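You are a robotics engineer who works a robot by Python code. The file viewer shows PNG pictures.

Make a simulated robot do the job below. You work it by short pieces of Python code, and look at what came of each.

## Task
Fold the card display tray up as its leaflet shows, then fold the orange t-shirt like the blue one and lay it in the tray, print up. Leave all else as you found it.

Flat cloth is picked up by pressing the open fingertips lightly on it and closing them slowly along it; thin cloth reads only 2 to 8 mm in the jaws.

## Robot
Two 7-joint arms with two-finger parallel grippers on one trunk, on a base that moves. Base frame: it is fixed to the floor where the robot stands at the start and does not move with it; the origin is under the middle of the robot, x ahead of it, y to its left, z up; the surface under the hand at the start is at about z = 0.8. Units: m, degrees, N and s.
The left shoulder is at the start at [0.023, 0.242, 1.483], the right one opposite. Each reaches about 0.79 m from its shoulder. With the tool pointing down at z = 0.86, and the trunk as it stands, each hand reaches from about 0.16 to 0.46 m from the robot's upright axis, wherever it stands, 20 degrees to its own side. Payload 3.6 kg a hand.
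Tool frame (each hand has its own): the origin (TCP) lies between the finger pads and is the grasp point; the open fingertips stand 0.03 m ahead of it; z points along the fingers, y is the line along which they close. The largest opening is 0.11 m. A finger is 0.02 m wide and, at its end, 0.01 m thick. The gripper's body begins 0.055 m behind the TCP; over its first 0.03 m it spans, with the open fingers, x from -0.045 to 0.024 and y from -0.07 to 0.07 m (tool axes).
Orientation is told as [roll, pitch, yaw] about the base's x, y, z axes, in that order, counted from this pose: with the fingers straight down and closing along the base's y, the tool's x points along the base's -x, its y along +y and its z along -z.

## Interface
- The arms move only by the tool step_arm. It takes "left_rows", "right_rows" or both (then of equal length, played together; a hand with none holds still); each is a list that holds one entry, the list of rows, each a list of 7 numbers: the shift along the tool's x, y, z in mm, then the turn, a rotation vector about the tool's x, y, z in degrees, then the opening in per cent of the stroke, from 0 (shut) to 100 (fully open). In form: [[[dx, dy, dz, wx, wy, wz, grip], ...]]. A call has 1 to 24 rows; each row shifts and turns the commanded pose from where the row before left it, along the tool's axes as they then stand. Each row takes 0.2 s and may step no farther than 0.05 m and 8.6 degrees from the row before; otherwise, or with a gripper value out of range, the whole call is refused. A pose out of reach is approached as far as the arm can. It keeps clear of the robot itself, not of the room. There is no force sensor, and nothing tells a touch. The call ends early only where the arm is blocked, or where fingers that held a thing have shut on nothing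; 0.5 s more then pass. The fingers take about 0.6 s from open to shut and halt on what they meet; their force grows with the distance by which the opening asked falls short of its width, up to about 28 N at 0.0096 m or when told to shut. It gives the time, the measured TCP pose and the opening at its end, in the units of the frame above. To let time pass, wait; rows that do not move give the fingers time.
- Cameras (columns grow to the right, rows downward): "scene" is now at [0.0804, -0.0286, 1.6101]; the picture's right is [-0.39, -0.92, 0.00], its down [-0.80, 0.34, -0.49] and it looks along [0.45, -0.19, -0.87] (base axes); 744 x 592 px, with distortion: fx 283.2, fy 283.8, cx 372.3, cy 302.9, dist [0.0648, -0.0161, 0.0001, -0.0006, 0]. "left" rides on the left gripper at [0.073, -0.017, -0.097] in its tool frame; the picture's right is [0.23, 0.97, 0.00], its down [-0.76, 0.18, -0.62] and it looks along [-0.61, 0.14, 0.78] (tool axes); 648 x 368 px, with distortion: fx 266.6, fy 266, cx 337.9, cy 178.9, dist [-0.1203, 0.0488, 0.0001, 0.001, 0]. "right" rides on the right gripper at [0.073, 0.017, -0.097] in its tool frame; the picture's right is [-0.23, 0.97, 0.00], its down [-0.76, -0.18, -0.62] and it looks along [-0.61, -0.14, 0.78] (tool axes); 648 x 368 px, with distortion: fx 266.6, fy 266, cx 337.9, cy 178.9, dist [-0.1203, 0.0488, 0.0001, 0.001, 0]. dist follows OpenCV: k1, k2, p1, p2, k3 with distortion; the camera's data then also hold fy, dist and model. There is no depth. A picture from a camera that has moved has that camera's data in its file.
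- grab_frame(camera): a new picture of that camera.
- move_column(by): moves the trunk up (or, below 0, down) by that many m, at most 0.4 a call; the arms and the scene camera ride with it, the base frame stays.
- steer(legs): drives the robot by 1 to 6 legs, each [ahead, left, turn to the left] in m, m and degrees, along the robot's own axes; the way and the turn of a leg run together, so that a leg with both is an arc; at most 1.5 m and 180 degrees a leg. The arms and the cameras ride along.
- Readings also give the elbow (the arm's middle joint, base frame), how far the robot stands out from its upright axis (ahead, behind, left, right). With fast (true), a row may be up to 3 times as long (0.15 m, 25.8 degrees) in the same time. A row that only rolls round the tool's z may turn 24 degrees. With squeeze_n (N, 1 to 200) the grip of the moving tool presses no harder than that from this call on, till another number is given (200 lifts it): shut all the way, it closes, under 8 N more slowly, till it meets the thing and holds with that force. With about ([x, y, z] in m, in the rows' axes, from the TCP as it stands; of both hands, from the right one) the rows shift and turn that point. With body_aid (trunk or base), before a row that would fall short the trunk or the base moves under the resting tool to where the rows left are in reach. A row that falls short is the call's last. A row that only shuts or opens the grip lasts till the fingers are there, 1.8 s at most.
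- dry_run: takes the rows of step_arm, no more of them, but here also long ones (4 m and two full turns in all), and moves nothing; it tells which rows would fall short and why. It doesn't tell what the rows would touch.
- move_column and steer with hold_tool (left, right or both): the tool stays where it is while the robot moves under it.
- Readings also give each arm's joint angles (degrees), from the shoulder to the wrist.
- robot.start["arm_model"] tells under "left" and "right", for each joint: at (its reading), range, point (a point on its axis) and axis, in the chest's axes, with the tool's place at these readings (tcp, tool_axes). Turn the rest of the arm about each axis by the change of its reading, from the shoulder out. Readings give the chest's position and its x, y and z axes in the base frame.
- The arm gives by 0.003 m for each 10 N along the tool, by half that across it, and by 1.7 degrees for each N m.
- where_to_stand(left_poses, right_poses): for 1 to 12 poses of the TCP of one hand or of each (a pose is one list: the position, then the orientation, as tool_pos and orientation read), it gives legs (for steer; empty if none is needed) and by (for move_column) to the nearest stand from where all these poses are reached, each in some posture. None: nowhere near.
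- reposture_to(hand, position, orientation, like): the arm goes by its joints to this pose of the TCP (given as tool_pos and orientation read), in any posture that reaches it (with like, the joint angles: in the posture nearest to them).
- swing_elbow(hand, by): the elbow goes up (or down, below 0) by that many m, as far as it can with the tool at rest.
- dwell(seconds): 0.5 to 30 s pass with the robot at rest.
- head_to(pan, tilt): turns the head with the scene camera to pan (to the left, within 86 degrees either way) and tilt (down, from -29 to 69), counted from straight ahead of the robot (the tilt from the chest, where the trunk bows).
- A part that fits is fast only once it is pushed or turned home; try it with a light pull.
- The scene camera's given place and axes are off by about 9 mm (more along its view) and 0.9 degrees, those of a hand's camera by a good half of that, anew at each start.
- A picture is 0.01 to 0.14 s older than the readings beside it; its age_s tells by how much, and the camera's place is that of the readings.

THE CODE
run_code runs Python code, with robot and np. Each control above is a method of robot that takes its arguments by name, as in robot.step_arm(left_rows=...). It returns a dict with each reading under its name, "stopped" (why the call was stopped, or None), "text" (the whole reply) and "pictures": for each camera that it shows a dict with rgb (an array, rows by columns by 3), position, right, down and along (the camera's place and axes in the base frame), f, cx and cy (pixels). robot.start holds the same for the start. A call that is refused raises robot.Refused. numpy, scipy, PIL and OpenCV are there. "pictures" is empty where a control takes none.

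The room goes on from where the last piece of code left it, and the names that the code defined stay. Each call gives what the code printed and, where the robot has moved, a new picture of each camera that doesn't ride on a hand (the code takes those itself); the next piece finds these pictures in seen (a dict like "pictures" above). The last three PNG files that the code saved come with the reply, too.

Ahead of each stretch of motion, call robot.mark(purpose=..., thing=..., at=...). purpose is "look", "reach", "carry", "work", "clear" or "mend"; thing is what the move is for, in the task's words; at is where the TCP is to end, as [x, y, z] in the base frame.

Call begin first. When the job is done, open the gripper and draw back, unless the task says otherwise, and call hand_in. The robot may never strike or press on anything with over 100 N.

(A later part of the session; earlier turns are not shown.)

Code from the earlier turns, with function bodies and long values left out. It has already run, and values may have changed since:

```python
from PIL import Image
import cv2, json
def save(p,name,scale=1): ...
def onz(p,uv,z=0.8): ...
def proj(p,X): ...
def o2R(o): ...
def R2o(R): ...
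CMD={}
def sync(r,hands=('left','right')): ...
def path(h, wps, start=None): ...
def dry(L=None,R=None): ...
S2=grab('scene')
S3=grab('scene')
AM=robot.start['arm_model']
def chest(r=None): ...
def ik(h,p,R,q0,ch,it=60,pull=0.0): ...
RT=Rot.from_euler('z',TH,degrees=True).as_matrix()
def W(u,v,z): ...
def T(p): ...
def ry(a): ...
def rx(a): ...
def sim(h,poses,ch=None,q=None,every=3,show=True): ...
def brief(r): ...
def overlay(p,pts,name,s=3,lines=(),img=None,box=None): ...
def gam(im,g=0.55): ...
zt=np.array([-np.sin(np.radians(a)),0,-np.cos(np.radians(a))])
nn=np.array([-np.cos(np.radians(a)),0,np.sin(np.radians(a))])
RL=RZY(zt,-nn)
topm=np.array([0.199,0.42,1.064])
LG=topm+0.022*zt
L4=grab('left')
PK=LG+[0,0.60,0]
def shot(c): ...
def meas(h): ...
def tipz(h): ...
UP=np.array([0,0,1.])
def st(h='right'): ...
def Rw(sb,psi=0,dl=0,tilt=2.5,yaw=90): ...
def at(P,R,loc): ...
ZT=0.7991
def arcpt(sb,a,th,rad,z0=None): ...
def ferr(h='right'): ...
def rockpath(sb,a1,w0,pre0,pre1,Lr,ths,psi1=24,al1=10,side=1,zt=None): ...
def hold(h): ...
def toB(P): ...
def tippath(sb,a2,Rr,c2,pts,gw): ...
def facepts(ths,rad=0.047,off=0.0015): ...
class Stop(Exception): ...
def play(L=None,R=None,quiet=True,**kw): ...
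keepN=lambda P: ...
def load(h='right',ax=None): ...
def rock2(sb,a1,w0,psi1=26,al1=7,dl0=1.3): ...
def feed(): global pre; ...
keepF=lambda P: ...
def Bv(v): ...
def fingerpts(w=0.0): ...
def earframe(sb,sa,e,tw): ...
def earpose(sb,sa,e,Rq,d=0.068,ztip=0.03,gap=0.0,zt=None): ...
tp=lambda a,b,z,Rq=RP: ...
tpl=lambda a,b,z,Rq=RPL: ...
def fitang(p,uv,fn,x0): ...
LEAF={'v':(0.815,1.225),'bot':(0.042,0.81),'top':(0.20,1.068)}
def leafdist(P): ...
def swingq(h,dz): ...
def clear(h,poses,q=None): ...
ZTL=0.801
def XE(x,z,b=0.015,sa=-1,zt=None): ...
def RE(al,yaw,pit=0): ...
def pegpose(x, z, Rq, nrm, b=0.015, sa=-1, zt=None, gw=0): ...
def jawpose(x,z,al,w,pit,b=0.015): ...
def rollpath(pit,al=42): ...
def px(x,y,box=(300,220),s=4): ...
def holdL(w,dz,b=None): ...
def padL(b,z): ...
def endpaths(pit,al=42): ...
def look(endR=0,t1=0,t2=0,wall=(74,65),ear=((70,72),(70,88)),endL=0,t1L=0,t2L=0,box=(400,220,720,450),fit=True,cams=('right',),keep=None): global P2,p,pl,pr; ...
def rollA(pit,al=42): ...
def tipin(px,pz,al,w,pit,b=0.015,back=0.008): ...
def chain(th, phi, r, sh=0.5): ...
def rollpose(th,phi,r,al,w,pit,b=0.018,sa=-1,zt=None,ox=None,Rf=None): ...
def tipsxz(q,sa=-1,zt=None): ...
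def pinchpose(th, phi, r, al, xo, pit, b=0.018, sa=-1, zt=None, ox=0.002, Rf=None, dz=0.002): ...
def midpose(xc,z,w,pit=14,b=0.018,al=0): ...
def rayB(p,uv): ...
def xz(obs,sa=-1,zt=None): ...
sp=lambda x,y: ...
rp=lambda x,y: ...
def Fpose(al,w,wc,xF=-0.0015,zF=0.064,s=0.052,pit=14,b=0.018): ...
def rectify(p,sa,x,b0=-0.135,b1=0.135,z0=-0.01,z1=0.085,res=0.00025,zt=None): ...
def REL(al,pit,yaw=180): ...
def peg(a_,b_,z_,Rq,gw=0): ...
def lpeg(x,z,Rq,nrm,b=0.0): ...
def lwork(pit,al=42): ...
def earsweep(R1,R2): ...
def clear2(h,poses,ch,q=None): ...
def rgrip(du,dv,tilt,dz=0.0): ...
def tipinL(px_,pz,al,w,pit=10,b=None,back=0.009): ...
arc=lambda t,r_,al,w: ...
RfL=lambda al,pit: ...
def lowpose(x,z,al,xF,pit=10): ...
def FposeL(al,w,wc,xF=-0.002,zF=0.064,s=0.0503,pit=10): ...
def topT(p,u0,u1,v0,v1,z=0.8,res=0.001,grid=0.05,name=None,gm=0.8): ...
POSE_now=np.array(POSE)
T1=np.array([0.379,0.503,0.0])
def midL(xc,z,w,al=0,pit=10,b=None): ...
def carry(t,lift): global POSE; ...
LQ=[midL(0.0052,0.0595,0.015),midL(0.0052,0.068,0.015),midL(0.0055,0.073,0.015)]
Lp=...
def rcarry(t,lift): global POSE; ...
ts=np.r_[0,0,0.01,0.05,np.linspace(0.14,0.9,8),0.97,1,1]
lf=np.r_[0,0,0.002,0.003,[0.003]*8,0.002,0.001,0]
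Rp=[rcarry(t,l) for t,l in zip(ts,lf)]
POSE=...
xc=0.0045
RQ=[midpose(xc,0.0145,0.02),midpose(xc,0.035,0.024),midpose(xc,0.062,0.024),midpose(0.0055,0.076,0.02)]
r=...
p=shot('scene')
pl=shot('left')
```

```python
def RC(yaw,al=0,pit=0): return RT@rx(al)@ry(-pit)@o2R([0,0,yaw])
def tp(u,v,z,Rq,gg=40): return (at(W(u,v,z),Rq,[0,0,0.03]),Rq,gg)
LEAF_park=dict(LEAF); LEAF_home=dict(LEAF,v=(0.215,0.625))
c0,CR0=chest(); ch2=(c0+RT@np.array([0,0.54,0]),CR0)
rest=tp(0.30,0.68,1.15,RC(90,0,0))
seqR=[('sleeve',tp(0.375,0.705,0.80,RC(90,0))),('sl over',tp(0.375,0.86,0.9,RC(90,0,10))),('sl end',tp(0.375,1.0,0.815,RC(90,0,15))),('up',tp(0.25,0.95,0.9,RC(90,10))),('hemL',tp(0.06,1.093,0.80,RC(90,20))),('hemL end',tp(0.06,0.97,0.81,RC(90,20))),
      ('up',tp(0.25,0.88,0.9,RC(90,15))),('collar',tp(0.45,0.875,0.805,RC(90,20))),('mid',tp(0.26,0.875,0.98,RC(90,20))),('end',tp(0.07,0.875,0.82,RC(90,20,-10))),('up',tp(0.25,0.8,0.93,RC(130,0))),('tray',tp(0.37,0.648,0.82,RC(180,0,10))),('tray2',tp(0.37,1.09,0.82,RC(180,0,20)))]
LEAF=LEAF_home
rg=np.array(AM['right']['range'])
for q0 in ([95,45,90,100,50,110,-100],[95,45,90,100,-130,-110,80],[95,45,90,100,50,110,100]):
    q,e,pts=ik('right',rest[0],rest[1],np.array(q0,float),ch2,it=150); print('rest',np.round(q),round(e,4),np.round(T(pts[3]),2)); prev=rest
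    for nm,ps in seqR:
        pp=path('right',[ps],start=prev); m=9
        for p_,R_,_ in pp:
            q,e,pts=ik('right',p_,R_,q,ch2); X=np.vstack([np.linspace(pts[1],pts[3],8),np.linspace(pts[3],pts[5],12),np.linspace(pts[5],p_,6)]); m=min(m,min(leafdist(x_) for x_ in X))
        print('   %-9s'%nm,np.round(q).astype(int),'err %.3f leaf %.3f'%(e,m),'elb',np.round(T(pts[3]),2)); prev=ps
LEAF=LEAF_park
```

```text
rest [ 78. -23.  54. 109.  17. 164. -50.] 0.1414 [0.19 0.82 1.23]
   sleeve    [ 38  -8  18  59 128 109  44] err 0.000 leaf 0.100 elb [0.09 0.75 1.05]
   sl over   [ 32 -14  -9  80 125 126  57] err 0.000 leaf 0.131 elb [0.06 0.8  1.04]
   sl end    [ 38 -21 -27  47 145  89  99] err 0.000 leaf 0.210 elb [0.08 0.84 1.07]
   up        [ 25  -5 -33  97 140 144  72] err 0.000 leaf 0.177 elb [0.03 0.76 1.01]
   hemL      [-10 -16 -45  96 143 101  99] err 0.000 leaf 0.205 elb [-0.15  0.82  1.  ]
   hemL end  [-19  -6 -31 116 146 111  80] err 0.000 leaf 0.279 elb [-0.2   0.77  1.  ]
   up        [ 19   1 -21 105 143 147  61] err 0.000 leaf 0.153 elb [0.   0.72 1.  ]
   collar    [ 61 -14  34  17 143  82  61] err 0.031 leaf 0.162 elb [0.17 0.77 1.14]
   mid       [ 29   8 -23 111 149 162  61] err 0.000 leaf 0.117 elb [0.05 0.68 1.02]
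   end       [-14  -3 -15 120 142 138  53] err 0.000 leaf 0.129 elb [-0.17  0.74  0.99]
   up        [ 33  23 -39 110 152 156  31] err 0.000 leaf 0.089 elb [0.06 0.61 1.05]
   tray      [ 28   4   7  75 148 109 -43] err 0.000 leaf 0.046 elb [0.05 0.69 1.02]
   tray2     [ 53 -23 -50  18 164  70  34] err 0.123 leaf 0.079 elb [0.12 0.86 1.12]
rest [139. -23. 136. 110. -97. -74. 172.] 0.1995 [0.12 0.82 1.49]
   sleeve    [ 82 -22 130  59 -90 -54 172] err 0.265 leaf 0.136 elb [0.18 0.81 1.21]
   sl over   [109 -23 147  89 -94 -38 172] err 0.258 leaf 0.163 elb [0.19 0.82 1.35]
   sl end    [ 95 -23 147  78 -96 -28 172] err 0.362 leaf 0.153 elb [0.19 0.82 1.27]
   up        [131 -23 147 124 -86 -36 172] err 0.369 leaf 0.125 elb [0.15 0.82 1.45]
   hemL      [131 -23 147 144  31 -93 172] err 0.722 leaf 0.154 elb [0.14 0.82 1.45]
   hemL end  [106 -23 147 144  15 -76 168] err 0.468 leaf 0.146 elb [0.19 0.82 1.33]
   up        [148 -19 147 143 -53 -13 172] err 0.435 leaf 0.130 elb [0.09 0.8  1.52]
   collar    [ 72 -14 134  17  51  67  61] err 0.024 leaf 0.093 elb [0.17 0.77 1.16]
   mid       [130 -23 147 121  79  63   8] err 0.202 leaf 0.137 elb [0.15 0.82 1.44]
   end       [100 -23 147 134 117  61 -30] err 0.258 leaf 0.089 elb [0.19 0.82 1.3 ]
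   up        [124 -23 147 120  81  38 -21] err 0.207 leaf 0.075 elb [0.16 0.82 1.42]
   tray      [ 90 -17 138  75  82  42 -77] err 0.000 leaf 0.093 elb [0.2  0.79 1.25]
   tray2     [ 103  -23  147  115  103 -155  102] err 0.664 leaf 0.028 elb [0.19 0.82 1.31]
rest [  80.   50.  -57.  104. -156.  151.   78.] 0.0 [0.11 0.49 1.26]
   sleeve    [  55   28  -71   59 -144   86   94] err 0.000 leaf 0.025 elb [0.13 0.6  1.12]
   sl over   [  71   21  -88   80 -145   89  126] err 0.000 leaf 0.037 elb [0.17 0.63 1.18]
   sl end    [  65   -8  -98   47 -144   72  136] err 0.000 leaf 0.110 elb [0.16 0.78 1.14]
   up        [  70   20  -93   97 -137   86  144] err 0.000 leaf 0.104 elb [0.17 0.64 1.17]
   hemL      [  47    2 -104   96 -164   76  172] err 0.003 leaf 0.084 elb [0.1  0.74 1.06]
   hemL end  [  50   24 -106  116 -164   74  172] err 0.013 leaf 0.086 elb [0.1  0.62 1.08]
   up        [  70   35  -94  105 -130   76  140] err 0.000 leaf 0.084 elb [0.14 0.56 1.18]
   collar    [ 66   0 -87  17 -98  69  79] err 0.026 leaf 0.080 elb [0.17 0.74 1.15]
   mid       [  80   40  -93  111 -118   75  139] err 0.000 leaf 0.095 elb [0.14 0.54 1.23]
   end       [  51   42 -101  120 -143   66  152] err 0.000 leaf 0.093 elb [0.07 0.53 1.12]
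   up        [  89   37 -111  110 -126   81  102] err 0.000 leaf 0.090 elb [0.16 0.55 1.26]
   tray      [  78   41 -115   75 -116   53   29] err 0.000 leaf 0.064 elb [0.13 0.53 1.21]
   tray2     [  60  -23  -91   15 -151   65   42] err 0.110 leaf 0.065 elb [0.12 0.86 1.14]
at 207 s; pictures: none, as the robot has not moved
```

```python
def leafl(dv):
    b=LEAF_home['bot']; t=LEAF_home['top']; v0,v1=0.215+dv,0.625+dv
    return [np.array([W(b[0],v0,b[1]),W(t[0],v0,t[1]),W(t[0],v1,t[1]),W(b[0],v1,b[1]),W(b[0],v0,b[1])])]
overlay(p,[],'s.png',4,lines=leafl(0.6),box=(0,290,240,490))
print('topm',topm,'nn',nn)
restR=(W(0.37,0.10,1.20),RC(150,0,62),40)
Rp=path('right',[(CMD['right'][0]+UP*0.04,None,10,1),(W(0.39,0.27,1.0),RC(170,0,30),30,4),restR+(6,)])
PKz=PK+[0,0,0.003]
Lp=path('left',[(W(*(PKz-0.10*zt+[0,-0.12,0.02])),RL,45),(W(*(PKz-0.07*zt)),RL,45),(W(*PKz),RL,40)])
L2=path('left',[(W(*(PKz+[-0.005,0,0.05])),RL,0),(W(*(LG+[-0.015,0.03,0.05])),RL,0),(W(*LG),RL,0),(W(*(LG-0.08*zt)),RL,45)],start=Lp[-1])
dry(Lp,Rp); dry(Lp+L2,None)
sim('left',Lp+L2,every=4); sim('right',Rp,every=3)
LEAF=LEAF_home; clear2('right',Rp[-1:],chest(),q=sim('right',Rp,show=False)[0]); LEAF=LEAF_park
```

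```text
topm [0.199 0.42  1.064] nn [-0.85264016  0.          0.52249856]
left hand would fall short: row 7 (row 7: joint 3, 5 at its end (1 is at the shoulder); short by 0.04 m and 8.0 degrees; another posture of the arm reaches the last pose; with body_aid the robot looks for a place from which the rows are in reach)
every row is in reach
0 [0.283 0.66  1.159] q [ 101   52  -91  101  150 -119  -38] err 0.0000 elb [0.12 0.89 1.32] wr [0.32 0.68 1.34]
4 [0.254 0.82  1.155] q [ 119   62 -118   90  163 -134  -27] err 0.0000 elb [0.06 0.92 1.35] wr [0.33 0.82 1.33]
5 [0.247 0.86  1.154] q [ 129   59 -136   85  164 -131  -32] err 0.0046 elb [0.06 0.92 1.38] wr [0.34 0.86 1.32]
6 [0.24  0.9   1.154] q [ 132   58 -145   79  164 -133  -33] err 0.0163 elb [0.06 0.92 1.38] wr [0.34 0.9  1.32]
8 [0.229 0.98  1.123] q [ 121   64 -136   66  159 -137  -42] err 0.0000 elb [0.05 0.93 1.34] wr [0.33 0.98 1.29]
12 [0.185 1.02  1.073] q [ 111   74 -126   68  147 -133  -49] err 0.0000 elb [0.01 0.95 1.31] wr [0.28 1.02 1.24]
16 [0.18  0.888 1.098] q [ 119   75 -127   96  157 -136  -19] err 0.0000 elb [0.   0.96 1.32] wr [0.28 0.89 1.26]
20 [0.177 0.713 1.097] q [ 114   58 -122  113  156 -114   -4] err 0.0000 elb [0.08 0.91 1.34] wr [0.28 0.71 1.26]
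24 [0.174 0.538 1.096] q [ 106   31 -111  109  156 -100   10] err 0.0000 elb [0.18 0.8  1.34] wr [0.27 0.54 1.26]
28 [0.188 0.42  1.045] q [  92   11 -103   90  150 -101   16] err 0.0000 elb [0.21 0.69 1.28] wr [0.29 0.42 1.21]
30 [0.229 0.42  1.113] q [  94   10  -93   82  161 -120   24] err 0.0000 elb [0.21 0.68 1.29] wr [0.33 0.42 1.28]
0 [0.39  0.361 0.929] q [ 37 -13 -19  73 136 117 -18] err 0.0000 elb [0.08 0.25 1.05] wr [0.34 0.36 1.11]
3 [0.39  0.293 0.982] q [ 30  -7 -15  95 134 119 -19] err 0.0000 elb [0.06 0.22 1.03] wr [0.31 0.29 1.15]
6 [0.383 0.213 1.067] q [ 27  -3  -4 114 136 120 -22] err 0.0000 elb [0.04 0.2  1.02] wr [0.26 0.21 1.21]
9 [0.373 0.128 1.167] q [ 32  -4  13 126 143 121 -27] err 0.0000 elb [0.07 0.19 1.03] wr [0.21 0.13 1.27]
10 [0.37 0.1  1.2 ] q [ 36  -4  19 128 145 121 -29] err 0.0000 elb [0.08 0.19 1.04] wr [0.2  0.1  1.29]
  leaflet dist 0.088 at elb [0.08 0.2  1.04] ikerr 0.0000 last q [ 36.  -5.  19. 128. 144. 121. -30.]
at 207 s; pictures: scene, s.png
```

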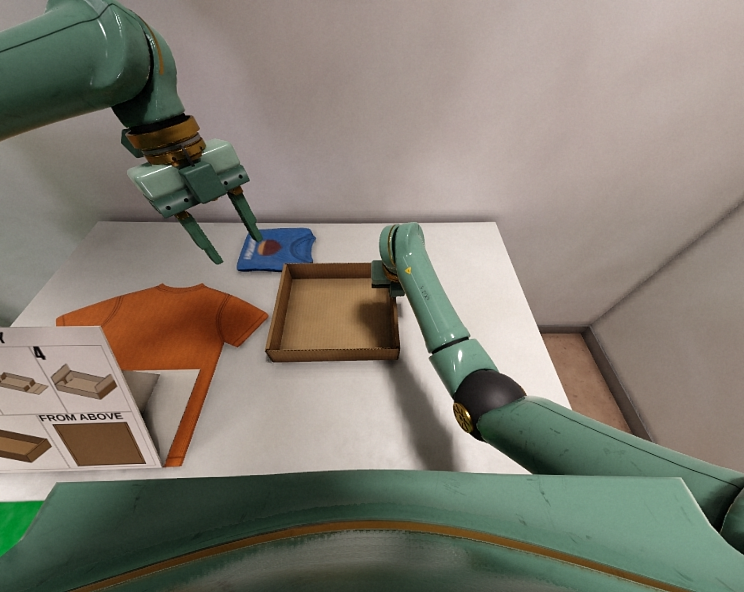

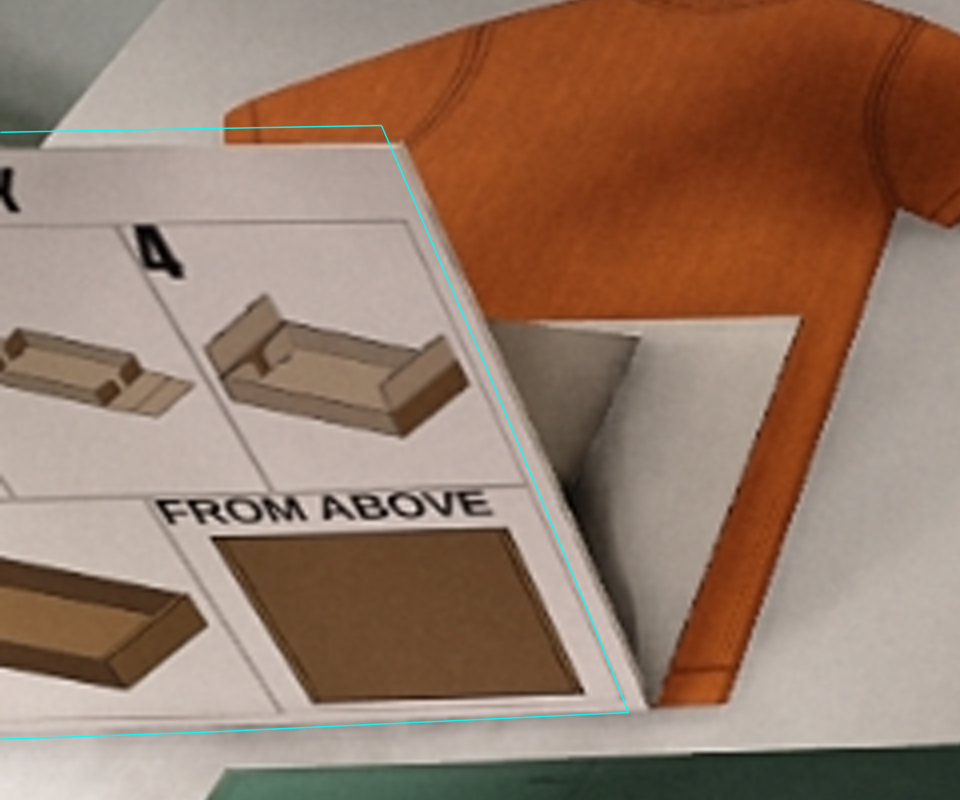

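```python
restR=(W(-0.035,0.17,0.875),RC(90,0,0),36)
Rp=path('right',[(CMD['right'][0]+UP*0.035,None,10,1),(W(0.30,0.27,0.94),RC(160,0,10),30,3),(W(0.12,0.18,0.91),RC(120,0,5),36,5),restR+(4,)])
Lp=path('left',[(W(*(PKz-0.04*zt+[0,-0.27,0])),RL,55,6),(W(*(PKz-0.03*zt+[0,-0.06,0])),RL,50,5),(W(*PKz),RL,40,2)])
print(len(Lp),len(Rp))
dry(Lp,Rp); sim('left',Lp,every=3); q,_=sim('right',Rp,every=3)
LEAF=dict(LEAF_home,v=(-1,2)); clear2('right',Rp[-1:],chest(),q=q); LEAF=LEAF_park
save(L4,'l4.png',2)
```

```text
14 13
right hand would fall short: row 12, 13 (row 12: joint 4 at its end (1 is at the shoulder); short by 0.01 m and 2.0 degrees; the last pose is in reach with the trunk moved by 0.05 m; with body_aid the robot looks for a place from which the rows are in reach)
0 [0.278 0.639 1.149] q [ 100   49  -90  102  148 -116  -36] err 0.0000 elb [0.13 0.88 1.31] wr [0.32 0.66 1.33]
3 [0.243 0.694 1.116] q [ 103   55 -102  104  152 -119  -20] err 0.0000 elb [0.1  0.9  1.32] wr [0.31 0.7  1.29]
6 [0.208 0.75  1.082] q [ 106   60 -114  103  156 -123   -7] err 0.0000 elb [0.08 0.92 1.32] wr [0.31 0.75 1.24]
9 [0.205 0.876 1.077] q [ 108   70 -118   91  154 -133  -21] err 0.0000 elb [0.03 0.94 1.31] wr [0.3  0.88 1.24]
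12 [0.195 0.99  1.061] q [ 103   73 -116   72  147 -134  -42] err 0.0000 elb [0.02 0.95 1.3 ] wr [0.29 0.99 1.22]
13 [0.188 1.02  1.048] q [  99   73 -114   66  143 -131  -50] err 0.0000 elb [0.02 0.95 1.29] wr [0.29 1.02 1.21]
0 [0.39  0.361 0.924] q [ 36 -13 -19  73 136 115 -17] err 0.0000 elb [0.08 0.25 1.05] wr [0.34 0.36 1.11]
3 [0.3  0.27 0.94] q [ 22   1 -18 104 126 145 -19] err 0.0000 elb [0.02 0.18 1.  ] wr [0.27 0.27 1.13]
6 [0.192 0.216 0.922] q [  4  11 -15 125 124 154  -1] err 0.0000 elb [-0.08  0.13  0.98] wr [0.17 0.22 1.11]
9 [0.081 0.178 0.901] q [-20   3  -2 139 124 145  13] err 0.0000 elb [-0.2   0.16  1.  ] wr [0.07 0.18 1.09]
12 [-0.035  0.17   0.875] q [-45  -9   6 144 139 117  39] err 0.0060 elb [-0.32  0.23  1.07] wr [-0.04  0.17  1.06]
  leaflet dist 0.100 at elb [-0.32  0.22  1.07] ikerr 0.0060 last q [-45.  -8.   5. 144. 140. 117.  41.]
at 207 s; pictures: scene, l4.png
```

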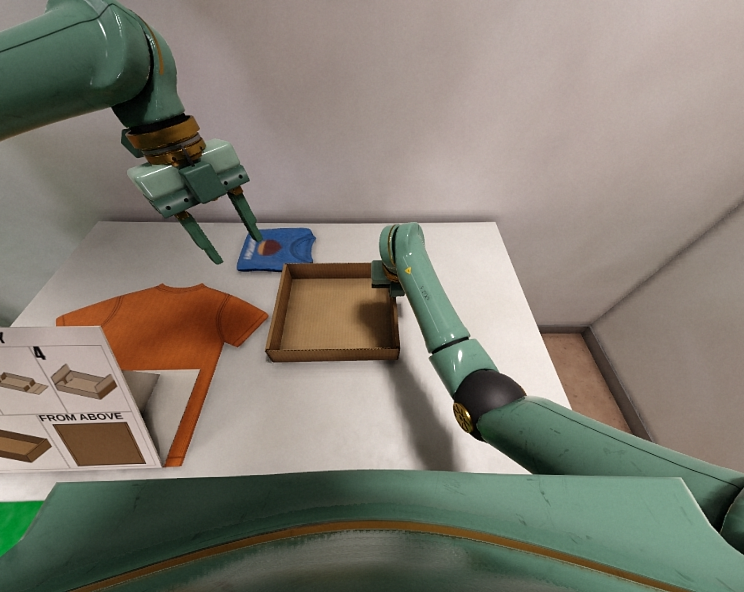

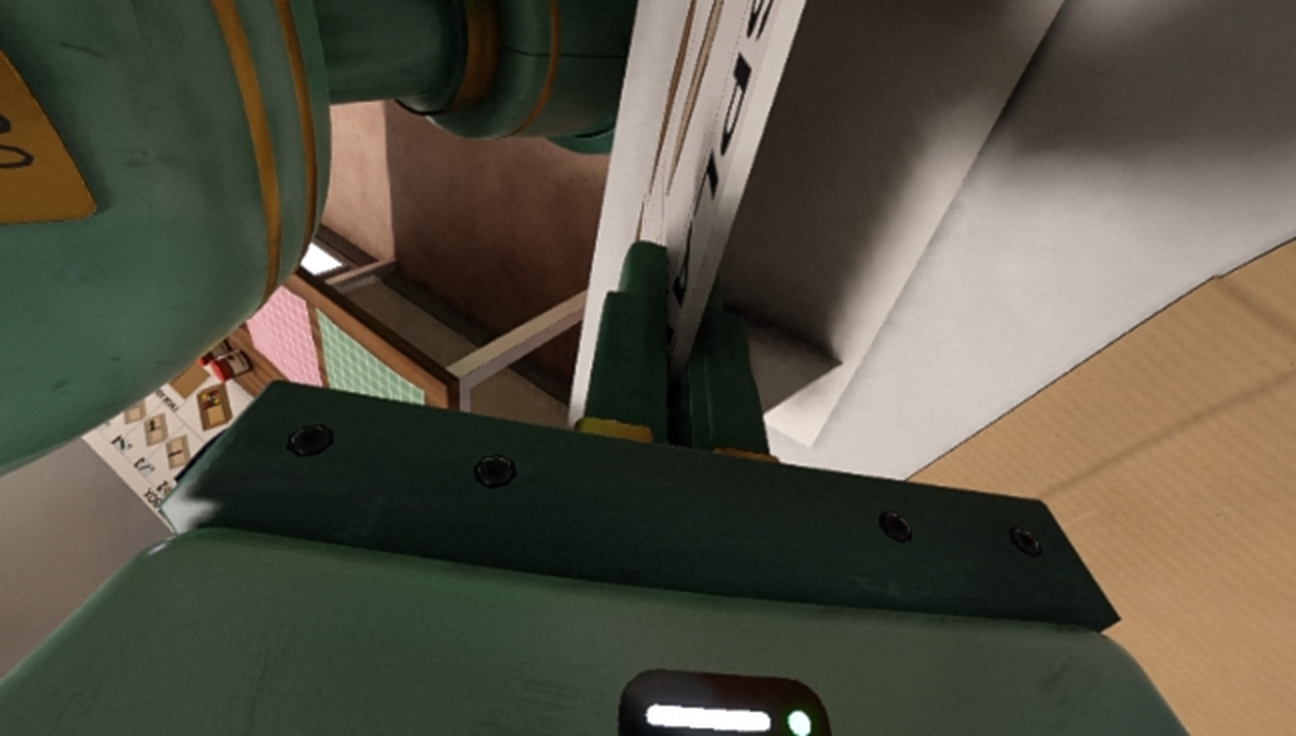

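```python
restR=(W(-0.035,0.185,0.865),RC(90,32,0),36)
Rp=path('right',[(CMD['right'][0]+UP*0.035,None,10,1),(W(0.30,0.28,0.94),RC(160,8,10),30,3),(W(0.12,0.20,0.90),RC(120,22,5),36,5),restR+(4,)])
r=dry(Lp,Rp)
if 'every row' in r['text']:
    robot.mark(purpose='reach',thing='leaflet (to put it back)',at=[float(x) for x in Lp[-1][0]])
    try: r=play(Lp[:7]+[Lp[6]]*0,Rp[:7],quiet=False)
    except Stop as e: print('STOP',e)
    p=shot('scene'); pl=shot('left')
    overlay(pl,[],'l.png',2,lines=leafl(0.6),img=gam(pl['rgb'],0.7))
```

```text
right hand would fall short: row 13, 14 (row 13: the arm would meet the robot's body; short by 0.004 m and 1.0 degrees; another posture of the arm reaches the last pose; with body_aid the robot looks for a place from which the rows are in reach)
at 207 s; pictures: scene
```

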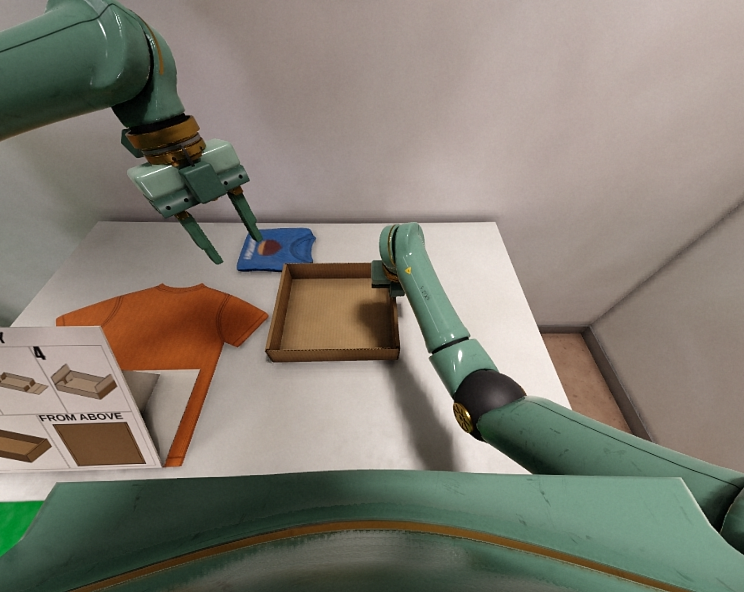

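```python
print(AM['right']['range'])
def mirror(P,Rq,vc):
    q=T(P).copy(); q[1]=2*vc-q[1]; Rt=RT.T@Rq; Mv=np.diag([1,-1,1.]); return W(*q),RT@(Mv@Rt@Mv)
Pm,Rm=mirror(CMD['left'][0],CMD['left'][1],0.42)
rs=np.random.default_rng(0); out=[]
for k in range(60):
    q0=rs.uniform(rg[:,0],rg[:,1]); q0[:4]=[98,48,-86,102]
    q,e,pts=ik('right',Pm,Rm,q0,chest(),it=100)
    if e<0.001 and not any(np.abs(q-o).max()<25 for o in out): out.append(q); print(np.round(q),np.round(T(pts[3]),2))
```

```text
[[-66.0, 170.0], [-23.0, 147.0], [-147.0, 147.0], [2.0, 144.0], [-164.0, 164.0], [-164.0, 164.0], [-172.0, 172.0]]
[  78.   41.  -58.  100. -140.  142.   48.] [ 0.14 -0.01  1.24]
[  99.   46.  -88.  100. -109.  114.   62.] [ 0.13 -0.03  1.31]
[ 138.   30. -145.  100.  -58.   74.   57.] [0.11 0.04 1.47]
[ 125.   41. -123.  100.  152.  -89.  -64.] [ 0.12 -0.01  1.41]
[  75.   40.  -54.  100.  154. -147.  -17.] [ 0.14 -0.01  1.23]
[  94.   45.  -81.  100.  146. -119.  -39.] [ 0.13 -0.03  1.3 ]
at 207 s; pictures: none, as the robot has not moved
```

```python
def sheet(names,name,cols=2):
    ims=[]
    for k in names:
        q=globals()[k]
        im=gam(q['rgb'],0.6).copy(); im=cv2.copyMakeBorder(im,0,max(0,368-im.shape[0]),0,0,cv2.BORDER_CONSTANT); im=np.ascontiguousarray(im); cv2.putText(im,k,(5,20),0,0.7,(255,0,0),2); ims.append(im)
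    rows=[np.hstack(ims[i:i+cols]) for i in range(0,len(ims),cols)]; Image.fromarray(np.vstack(rows)).save(name)
ok=[k for k in ('L0','R0','L1','R1','L2','R2','L3','R3','L4','L5','L6','L7','R7','L8','R8') if isinstance(globals()[k],dict)]
print(ok); sheet(ok[:8],'a.png'); save(S2,'b.png',2)
```

```text
['L0', 'L1', 'R1', 'R2', 'L3', 'R3', 'L4', 'L5', 'L6', 'L7', 'R7', 'L8', 'R8']
at 207 s; pictures: a.png, b.png
```

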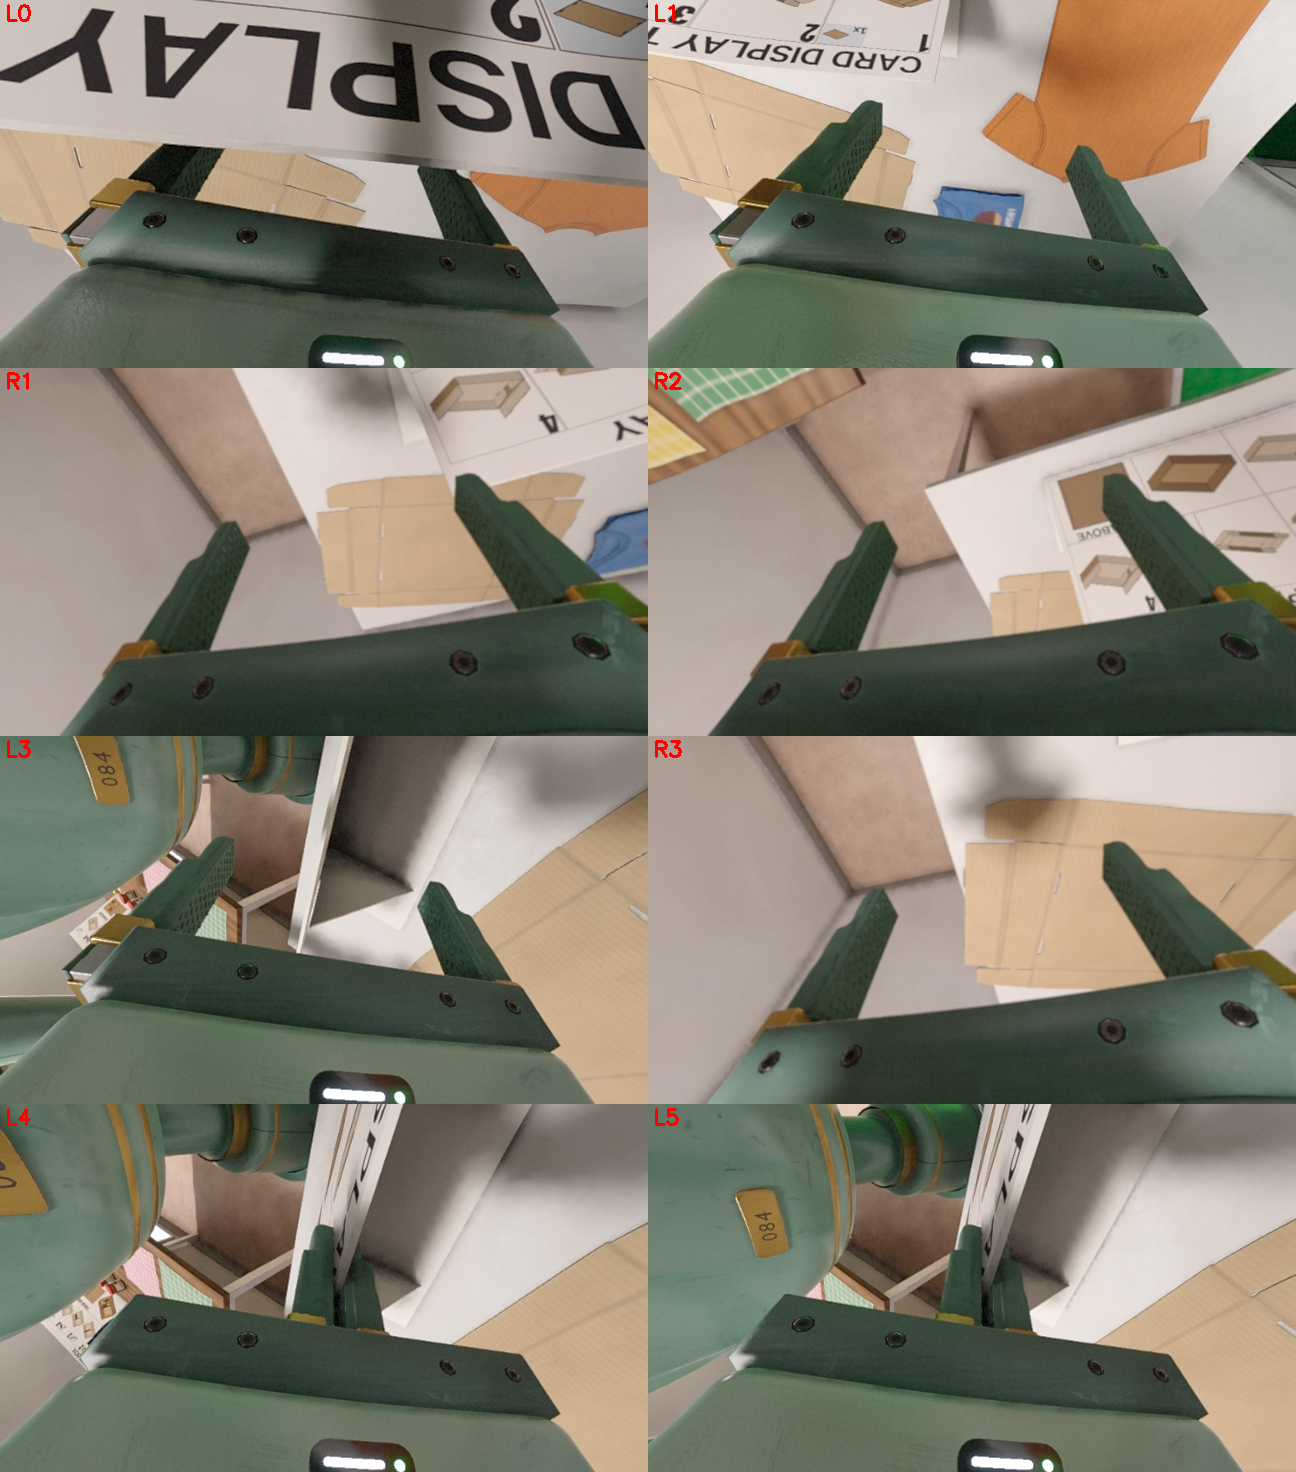

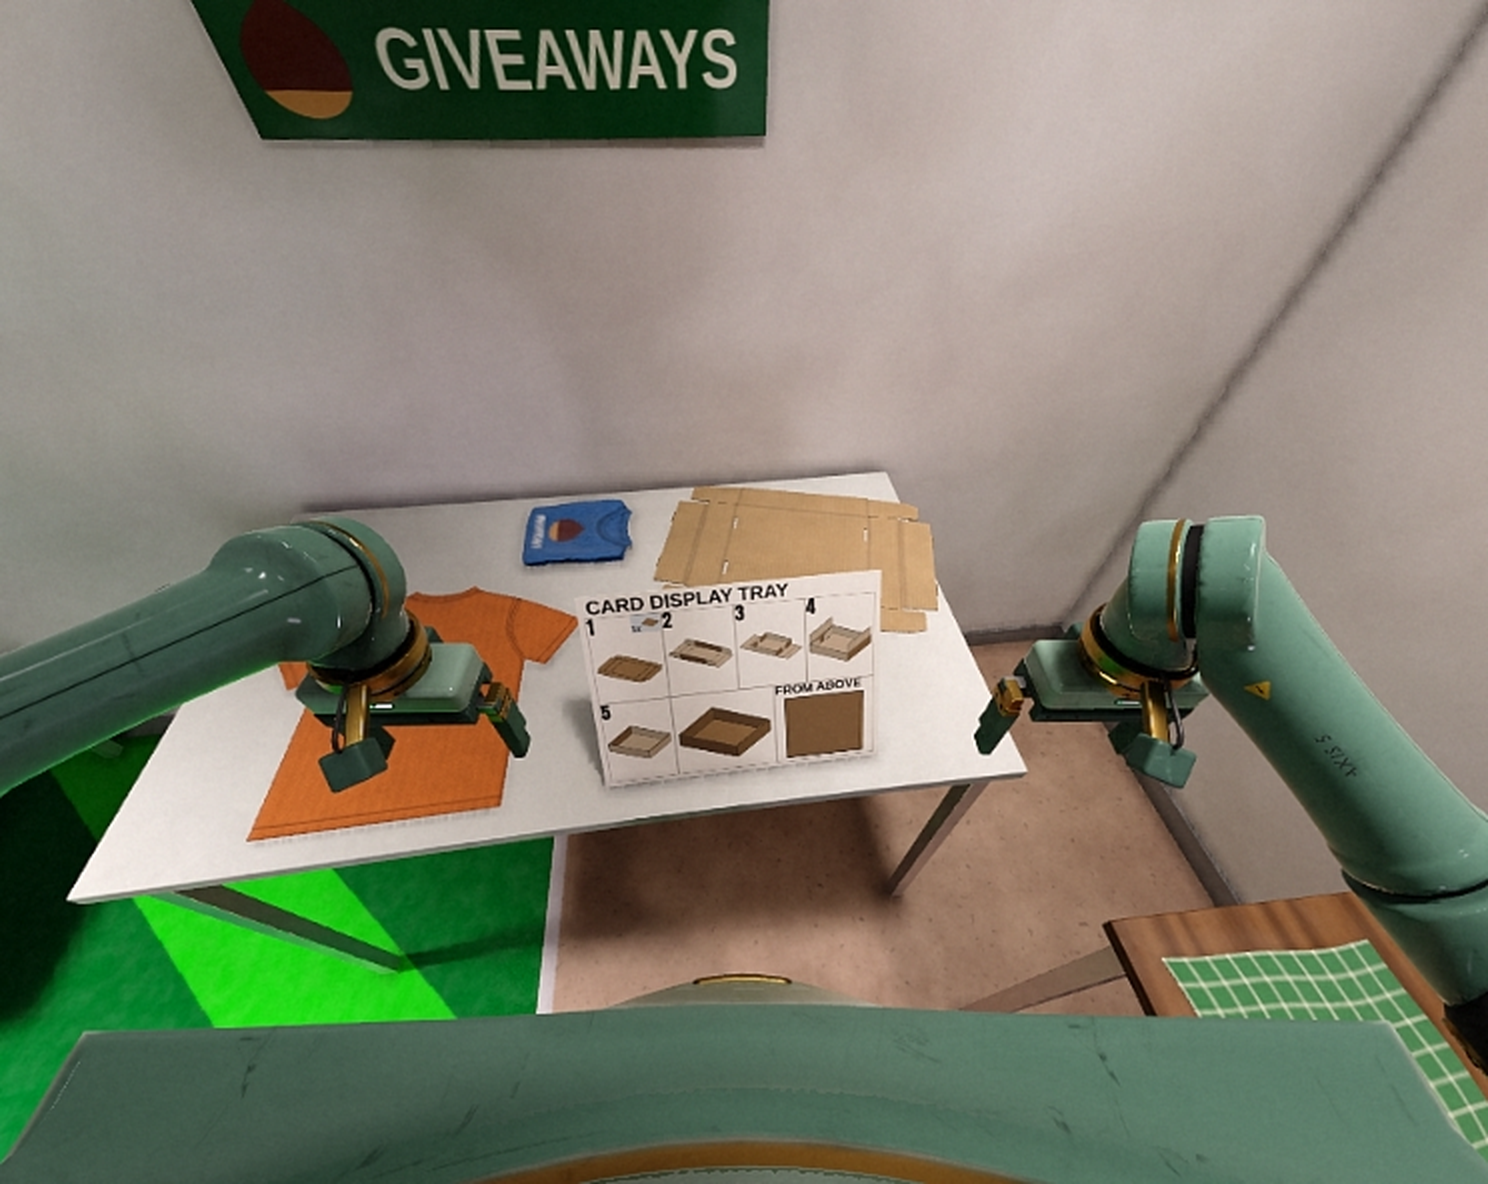

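```python
S2c=S2 if 'corr' in S2 else S2
for uv in ([200,484],[446,447]): print('leg foot',np.round(T(onz(S2c,uv,0.0)),3))
print('corner',np.round(T(onz(S2c,[34,450],0.8)),3),np.round(T(onz(S2c,[513,384],0.8)),3))
cand=[]
for k,q in list(globals().items()):
    if isinstance(q,dict) and 'rgb' in q and q['rgb'].shape[0]==368:
        c=T(np.array(q['position'])); vis=0
        for a_ in np.radians(np.arange(0,360,30)):
            X=np.array([-0.143+0.27*np.cos(a_),0.42+0.27*np.sin(a_),0.1]); t=(0.79-c[2])/(X[2]-c[2]); I=c+t*(X-c)
            uv=proj(q,W(*X)[None])[0]
            if (I[0]<0 or I[1]<-0.013 or t<0) and 0<uv[0]<648 and 0<uv[1]<200: vis+=1
        if vis: cand.append((k,vis,np.round(c,2)))
print(cand)
```

```text
leg foot [[0.026 1.251 0.   ]]
leg foot [[0.027 0.04  0.   ]]
corner [[-0.004  1.294  0.8  ]] [[ 0.005 -0.     0.8  ]]
[('R2', 4, array([-0.19,  0.19,  1.28])), ('cl', 2, array([-0.09,  0.42, -0.1 ])), ('cr', 1, array([-0.09,  0.46, -0.1 ])), ('L5', 1, array([0.23, 0.54, 1.19]))]
at 207 s; pictures: none, as the robot has not moved
```

```python
def chestat(u,v,z):
    bow=np.interp(z,[1.222,1.293,1.482],[6.7,4.0,0]); du_=np.interp(z,[1.222,1.293,1.482],[0.039,0.022,0.0])
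    return (W(u+du_,v,z),RT@ry(bow))
def run(h,seq,ch,q,start,show=True):
    prev=start; res=[]
    rgh=np.array(AM[h]['range'])
    for nm,ps in seq:
        m=9; em=0
        for p_,R_,_ in path(h,[ps],start=prev):
            q,e,pts=ik(h,p_,R_,q,ch); em=max(em,e); X=np.vstack([np.linspace(pts[1],pts[3],8),np.linspace(pts[3],pts[5],12),np.linspace(pts[5],p_,6)]); m=min(m,min(leafdist(x_) for x_ in X))
        if show: print('   %-9s'%nm,np.round(q).astype(int),'err %.3f leaf %.3f'%(em,m),'elb',np.round(T(pts[3]),2),'wr',np.round(T(pts[5]),2))
        prev=ps
    return q
LEAF=LEAF_home
seqR=[('sleeve',tp(0.375,0.705,0.80,RC(180,0,20))),('sl over',tp(0.375,0.86,0.9,RC(180,5,20))),('sl end',tp(0.375,1.0,0.815,RC(180,20,20))),('up',tp(0.25,0.95,0.9,RC(130,15))),('hemL',tp(0.06,1.093,0.80,RC(90,15))),('hemL end',tp(0.06,0.97,0.81,RC(90,0))),
      ('up',tp(0.25,0.88,0.9,RC(130,10,10))),('collar',tp(0.45,0.875,0.805,RC(160,10,27))),('mid',tp(0.26,0.875,0.98,RC(160,10,10))),('end',tp(0.07,0.875,0.82,RC(160,10,-10))),('up',tp(0.25,0.8,0.93,RC(180,0))),('tray',tp(0.37,0.648,0.82,RC(180,0,20))),('tray2',tp(0.37,1.03,0.82,RC(180,0,20)))]
for vR,zc in ((0.95,1.293),(0.95,1.25)):
  ch=chestat(-0.143,vR,zc); rest=tp(0.33,vR-0.25,1.13,RC(180,0,15))
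  for q0 in ([120,25,-125,100,120,-80,-70],[120,25,-125,100,-90,80,60]):
    q,e,pts=ik('right',rest[0],rest[1],np.array(q0,float),ch,it=150); print(vR,zc,'rest',np.round(q),round(e,4),np.round(T(pts[3]),2))
    run('right',seqR,ch,q,rest)
LEAF=LEAF_park
```

```text
0.95 1.293 rest [ 127.   50. -122.  114.  117.  -82.  -97.] 0.0 [0.09 0.48 1.4 ]
   sleeve    [  76   36 -118   82   65  -48  -96] err 0.000 leaf 0.040 elb [0.15 0.55 1.2 ] wr [0.3  0.7  1.01]
   sl over   [  84   24 -111   91   76  -65  -80] err 0.000 leaf 0.058 elb [0.19 0.61 1.23] wr [0.3  0.84 1.11]
   sl end    [  68    5 -107   65   66  -45  -86] err 0.000 leaf 0.114 elb [0.18 0.71 1.15] wr [0.3  0.93 1.01]
   up        [  76   21 -101   99   92  -72  -29] err 0.000 leaf 0.109 elb [0.18 0.62 1.19] wr [0.25 0.89 1.11]
   hemL      [  52   -5 -108   92   64  -79   40] err 0.000 leaf 0.099 elb [0.12 0.76 1.08] wr [0.06 1.04 1.01]
   hemL end  [  58    6 -112  107   77  -96   51] err 0.000 leaf 0.099 elb [0.15 0.7  1.1 ] wr [0.06 0.97 1.03]
   up        [  75   32 -103  112   78  -77  -19] err 0.000 leaf 0.081 elb [0.16 0.57 1.2 ] wr [0.21 0.84 1.11]
   collar    [  67   13 -103   57   63  -45  -79] err 0.000 leaf 0.081 elb [0.17 0.67 1.15] wr [0.35 0.84 1.  ]
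   mid       [  87   34 -102  117   91  -81  -48] err 0.000 leaf 0.085 elb [0.17 0.56 1.25] wr [0.22 0.84 1.19]
   end       [  61   32 -111  119   76  -74  -45] err 0.000 leaf 0.087 elb [0.13 0.57 1.13] wr [0.11 0.84 1.03]
   up        [  84   38 -105  111  100  -87  -78] err 0.000 leaf 0.088 elb [0.16 0.54 1.24] wr [0.25 0.8  1.15]
   tray      [  67   48 -101   85   67  -54 -109] err 0.000 leaf 0.030 elb [0.1  0.5  1.18] wr [0.29 0.65 1.03]
   tray2     [ 63 -12 -97  46  68 -73 -87] err 0.000 leaf 0.030 elb [0.15 0.8  1.14] wr [0.29 1.03 1.03]
0.95 1.293 rest [ 132.   48. -129.  113. -105.   77.   37.] 0.0 [0.09 0.49 1.42]
   sleeve    [  79   35 -123   82 -138   45   63] err 0.000 leaf 0.046 elb [0.16 0.55 1.2 ] wr [0.3  0.71 1.01]
   sl over   [  88   22 -117   91 -135   61   69] err 0.000 leaf 0.065 elb [0.19 0.61 1.25] wr [0.3  0.84 1.11]
   sl end    [  71    5 -111   65 -134   42   74] err 0.000 leaf 0.126 elb [0.18 0.71 1.16] wr [0.3  0.93 1.01]
   up        [  77   21 -103   99 -126   70  112] err 0.000 leaf 0.124 elb [0.19 0.62 1.2 ] wr [0.25 0.89 1.11]
   hemL      [  48   -3 -104   92 -164   82  171] err 0.000 leaf 0.098 elb [0.11 0.76 1.06] wr [0.06 1.04 1.01]
   hemL end  [  56    7 -110  107 -164   98  170] err 0.000 leaf 0.097 elb [0.14 0.7  1.09] wr [0.06 0.97 1.03]
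   up        [  88   28 -118  112 -138   64  130] err 0.000 leaf 0.086 elb [0.18 0.59 1.25] wr [0.21 0.84 1.11]
   collar    [  75   10 -120   57 -129   36   89] err 0.000 leaf 0.113 elb [0.19 0.68 1.17] wr [0.35 0.84 1.  ]
   mid       [ 101   30 -117  117 -125   66   96] err 0.000 leaf 0.122 elb [0.18 0.58 1.31] wr [0.22 0.84 1.19]
   end       [  73   27 -124  119 -140   62  105] err 0.000 leaf 0.090 elb [0.16 0.59 1.17] wr [0.11 0.84 1.03]
   up        [  97   33 -121  111 -119   72   59] err 0.000 leaf 0.102 elb [0.17 0.56 1.29] wr [0.25 0.8  1.15]
   tray      [  80   44 -121   85 -135   44   54] err 0.000 leaf 0.045 elb [0.13 0.51 1.22] wr [0.29 0.65 1.03]
   tray2     [  71  -14 -114   46 -134   65   60] err 0.000 leaf 0.049 elb [0.17 0.81 1.17] wr [0.29 1.03 1.03]
0.95 1.25 rest [ 135.   51. -121.  114.  125.  -87.  -97.] 0.0 [0.09 0.48 1.37]
   sleeve    [  83   41 -118   92   67  -54  -93] err 0.000 leaf 0.037 elb [0.15 0.52 1.18] wr [0.3  0.7  1.01]
   sl over   [  92   26 -111   98   81  -69  -76] err 0.000 leaf 0.052 elb [0.2  0.59 1.22] wr [0.3  0.84 1.11]
   sl end    [  75    9 -107   76   67  -51  -78] err 0.000 leaf 0.088 elb [0.2  0.69 1.13] wr [0.3  0.93 1.01]
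   up        [  84   22 -102  105   97  -74  -24] err 0.000 leaf 0.086 elb [0.2  0.62 1.18] wr [0.25 0.89 1.11]
   hemL      [  62   -6 -110  100   70  -82   50] err 0.000 leaf 0.091 elb [0.16 0.77 1.07] wr [0.06 1.04 1.01]
   hemL end  [  69    3 -115  115   83  -96   60] err 0.000 leaf 0.097 elb [0.18 0.72 1.1 ] wr [0.06 0.97 1.03]
   up        [  84   33 -104  118   83  -80  -14] err 0.000 leaf 0.074 elb [0.18 0.56 1.19] wr [0.21 0.84 1.11]
   collar    [  73   18 -103   70   64  -52  -71] err 0.000 leaf 0.057 elb [0.19 0.64 1.13] wr [0.35 0.84 1.  ]
   mid       [  95   35 -101  122   98  -84  -45] err 0.000 leaf 0.066 elb [0.18 0.55 1.24] wr [0.22 0.84 1.19]
   end       [  68   33 -111  127   79  -78  -38] err 0.000 leaf 0.065 elb [0.15 0.56 1.11] wr [0.11 0.84 1.03]
   up        [  92   39 -105  116  107  -91  -75] err 0.000 leaf 0.068 elb [0.17 0.53 1.22] wr [0.25 0.8  1.15]
   tray      [  73   52 -101   95   70  -60 -106] err 0.000 leaf 0.022 elb [0.1  0.48 1.16] wr [0.29 0.65 1.03]
   tray2     [ 70  -7 -98  60  73 -82 -78] err 0.000 leaf 0.023 elb [0.18 0.78 1.11] wr [0.29 1.03 1.03]
0.95 1.25 rest [ 139.   49. -127.  114. -102.   82.   33.] 0.0 [0.08 0.49 1.39]
   sleeve    [  87   39 -124   92 -139   50   63] err 0.000 leaf 0.043 elb [0.16 0.53 1.19] wr [0.3  0.71 1.01]
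   sl over   [  96   25 -117   98 -134   65   69] err 0.000 leaf 0.059 elb [0.2  0.6  1.24] wr [0.3  0.84 1.11]
   sl end    [  78    8 -112   76 -137   47   79] err 0.000 leaf 0.102 elb [0.2  0.69 1.14] wr [0.3  0.93 1.01]
   up        [  83   22 -101  105 -125   74  114] err 0.000 leaf 0.103 elb [0.2  0.62 1.18] wr [0.25 0.89 1.11]
   hemL      [  53   -4 -103  100 -164   90  172] err 0.004 leaf 0.076 elb [0.13 0.76 1.03] wr [0.06 1.04 1.01]
   hemL end  [  61    7 -108  115 -164  106  171] err 0.003 leaf 0.081 elb [0.16 0.7  1.06] wr [0.06 0.97 1.03]
   up        [  93   30 -114  118 -136   71  128] err 0.000 leaf 0.063 elb [0.19 0.57 1.22] wr [0.21 0.84 1.11]
   collar    [  82   15 -119   70 -135   43   93] err 0.000 leaf 0.093 elb [0.21 0.65 1.16] wr [0.35 0.84 1.  ]
   mid       [ 107   32 -114  122 -122   71   94] err 0.000 leaf 0.106 elb [0.19 0.57 1.29] wr [0.22 0.84 1.19]
   end       [  79   28 -123  127 -139   66  109] err 0.000 leaf 0.071 elb [0.18 0.58 1.15] wr [0.11 0.84 1.03]
   up        [ 105   35 -120  116 -116   76   59] err 0.000 leaf 0.088 elb [0.18 0.55 1.28] wr [0.25 0.8  1.15]
   tray      [  88   49 -122   95 -136   50   53] err 0.000 leaf 0.041 elb [0.13 0.49 1.2 ] wr [0.29 0.65 1.03]
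   tray2     [  80  -10 -115   60 -135   70   65] err 0.000 leaf 0.046 elb [0.2  0.79 1.16] wr [0.29 1.03 1.03]
at 207 s; pictures: none, as the robot has not moved
```

```python
off=0.04; PKz=PK+[0,off,0.003]; LT=LG+[0,-0.19+off,0]
Lp=path('left',[(W(*(PKz-0.04*zt+[0,-0.31,0])),RL,55,6),(W(*(PKz-0.03*zt+[0,-0.06,0])),RL,50,6),(W(*PKz),RL,40,2)])
L2=path('left',[(W(*(PKz+[0,0,0.012])),RL,0,1),(W(*(PKz+[-0.004,-0.02,0.035])),RL,0,1),(W(*(PKz+[-0.012,-0.2,0.04])),RL,0),(W(*(LT+[-0.012,0.05,0.035])),RL,0),(W(*(LT+[-0.003,0.008,0.015])),RL,0,1),(W(*LT),RL,0,2),(W(*(LT-0.035*zt)),RL,45,2),(W(*(LT-0.045*zt+[0,0.25,0])),RL,45)],start=Lp[-1])
dry(Lp+L2,None); sim('left',Lp+L2,every=5)
Rp=path('right',[(CMD['right'][0]+UP*0.04,None,10,1),(W(0.38,0.22,1.06),RC(180,0,25),35,5)])
dry(None,Rp)
restR=(W(0.34,0.02,1.19),RC(180,0,15))
q,e,pts=ik('right',restR[0],restR[1],np.array([115,55,-105,100,115,-90,-100.]),chest(),it=150); print(np.round(q),e,np.round(T(pts[3]),2)); qrest=q
```

```text
left hand would fall short: row 19, 20, 21, 22 (row 19: the arm would meet the other arm; short by 0.086 m and 0.0 degrees; another posture of the arm reaches the last pose; with body_aid the robot looks for a place from which the rows are in reach)
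0 [0.278 0.639 1.149] q [ 100   49  -90  102  148 -116  -36] err 0.0000 elb [0.13 0.88 1.31] wr [0.32 0.66 1.33]
5 [0.22  0.731 1.093] q [ 105   58 -110  104  155 -122  -11] err 0.0000 elb [0.09 0.91 1.32] wr [0.31 0.73 1.26]
10 [0.205 0.917 1.077] q [ 108   72 -118   85  153 -135  -27] err 0.0000 elb [0.02 0.95 1.31] wr [0.3  0.92 1.24]
15 [0.188 1.06  1.06 ] q [  97   71 -112   54  142 -134  -59] err 0.0000 elb [0.03 0.95 1.29] wr [0.29 1.06 1.22]
20 [0.177 0.896 1.087] q [ 113   76 -120   96  155 -137  -19] err 0.0000 elb [0.   0.96 1.31] wr [0.28 0.9  1.25]
25 [0.176 0.694 1.086] q [ 109   56 -117  113  154 -113   -1] err 0.0000 elb [0.09 0.9  1.33] wr [0.27 0.69 1.25]
30 [0.176 0.486 1.083] q [ 100   23 -105  104  154 -100   15] err 0.0000 elb [0.2  0.76 1.31] wr [0.27 0.49 1.24]
35 [0.185 0.278 1.06 ] q [  85  -15  -93   61  151 -114   24] err 0.0000 elb [0.19 0.55 1.25] wr [0.28 0.28 1.22]
40 [0.207 0.312 1.077] q [  81   -9  -82   64  150 -127   32] err 0.0000 elb [0.2  0.58 1.23] wr [0.31 0.31 1.24]
45 [0.211 0.52  1.084] q [  84   28  -85   98  156 -127   28] err 0.0000 elb [0.18 0.78 1.24] wr [0.31 0.52 1.25]
every row is in reach
[ 117.   67. -104.   99.  122.  -99. -119.] 1.7884577000650047e-07 [ 0.03 -0.1   1.34]
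at 207 s; pictures: scene
```

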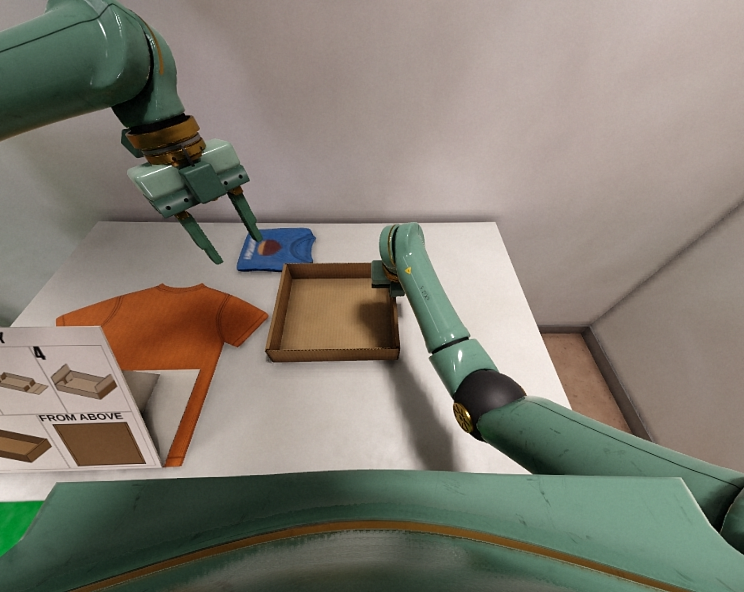

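```python
robot.mark(purpose='reach',thing='leaflet (to take it off the shirt)',at=[float(x) for x in Lp[-1][0]])
try: r=play(Lp[:7],Rp,quiet=False)
except Stop as e: print('STOP',e)
robot.mark(purpose='clear',thing='card display tray (right arm up and out of the way)',at=[float(x) for x in restR[0]])
try:
    r=robot.reposture_to(hand='right',position=[float(x) for x in restR[0]],orientation=[float(x) for x in R2o(restR[1])],like=[float(x) for x in qrest]); sync(r,('right',)); brief(r)
except robot.Refused as e: print('refused',e)
p=shot('scene'); pl=shot('left')
overlay(pl,[],'l.png',2,lines=leafl(0.6),img=gam(pl['rgb'],0.7))
```

```text
stopped: None t 208.9 chest [-0.12   0.419  1.293]
  left [0.2078 0.749  1.0829] [-31.5   0.2 -89.8] w 0.061 err mm [-0.6 -1.   0.6] deg 0.3 elb [0.08 0.92 1.31] q [ 104   60 -111  104  156 -125   -4]
  right [0.3792 0.22   1.0617] [ -0.2  25.1 179.7] w 0.038 err mm [-0.8  0.   1.7] deg 0.3 elb [0.09 0.12 1.05] q [ 38  11 -18 106 138 144 -35]
stopped: None t 214.2 chest [-0.121  0.419  1.293]
  left [0.2074 0.7491 1.0834] [-31.5   0.1 -90. ] w 0.061 err mm [-1.  -0.9  1.1] deg 0.1 elb [0.08 0.92 1.31] q [ 104   60 -111  104  156 -125   -4]
  right [0.34   0.0195 1.1901] [-1.000e-01  1.490e+01  1.799e+02] w 0.038 err mm [0. 0. 0.] deg 0.0 elb [ 0.03 -0.1   1.33] q [ 114   68 -100  100  122 -101 -118]
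at 214 s; pictures: scene, l.png
```

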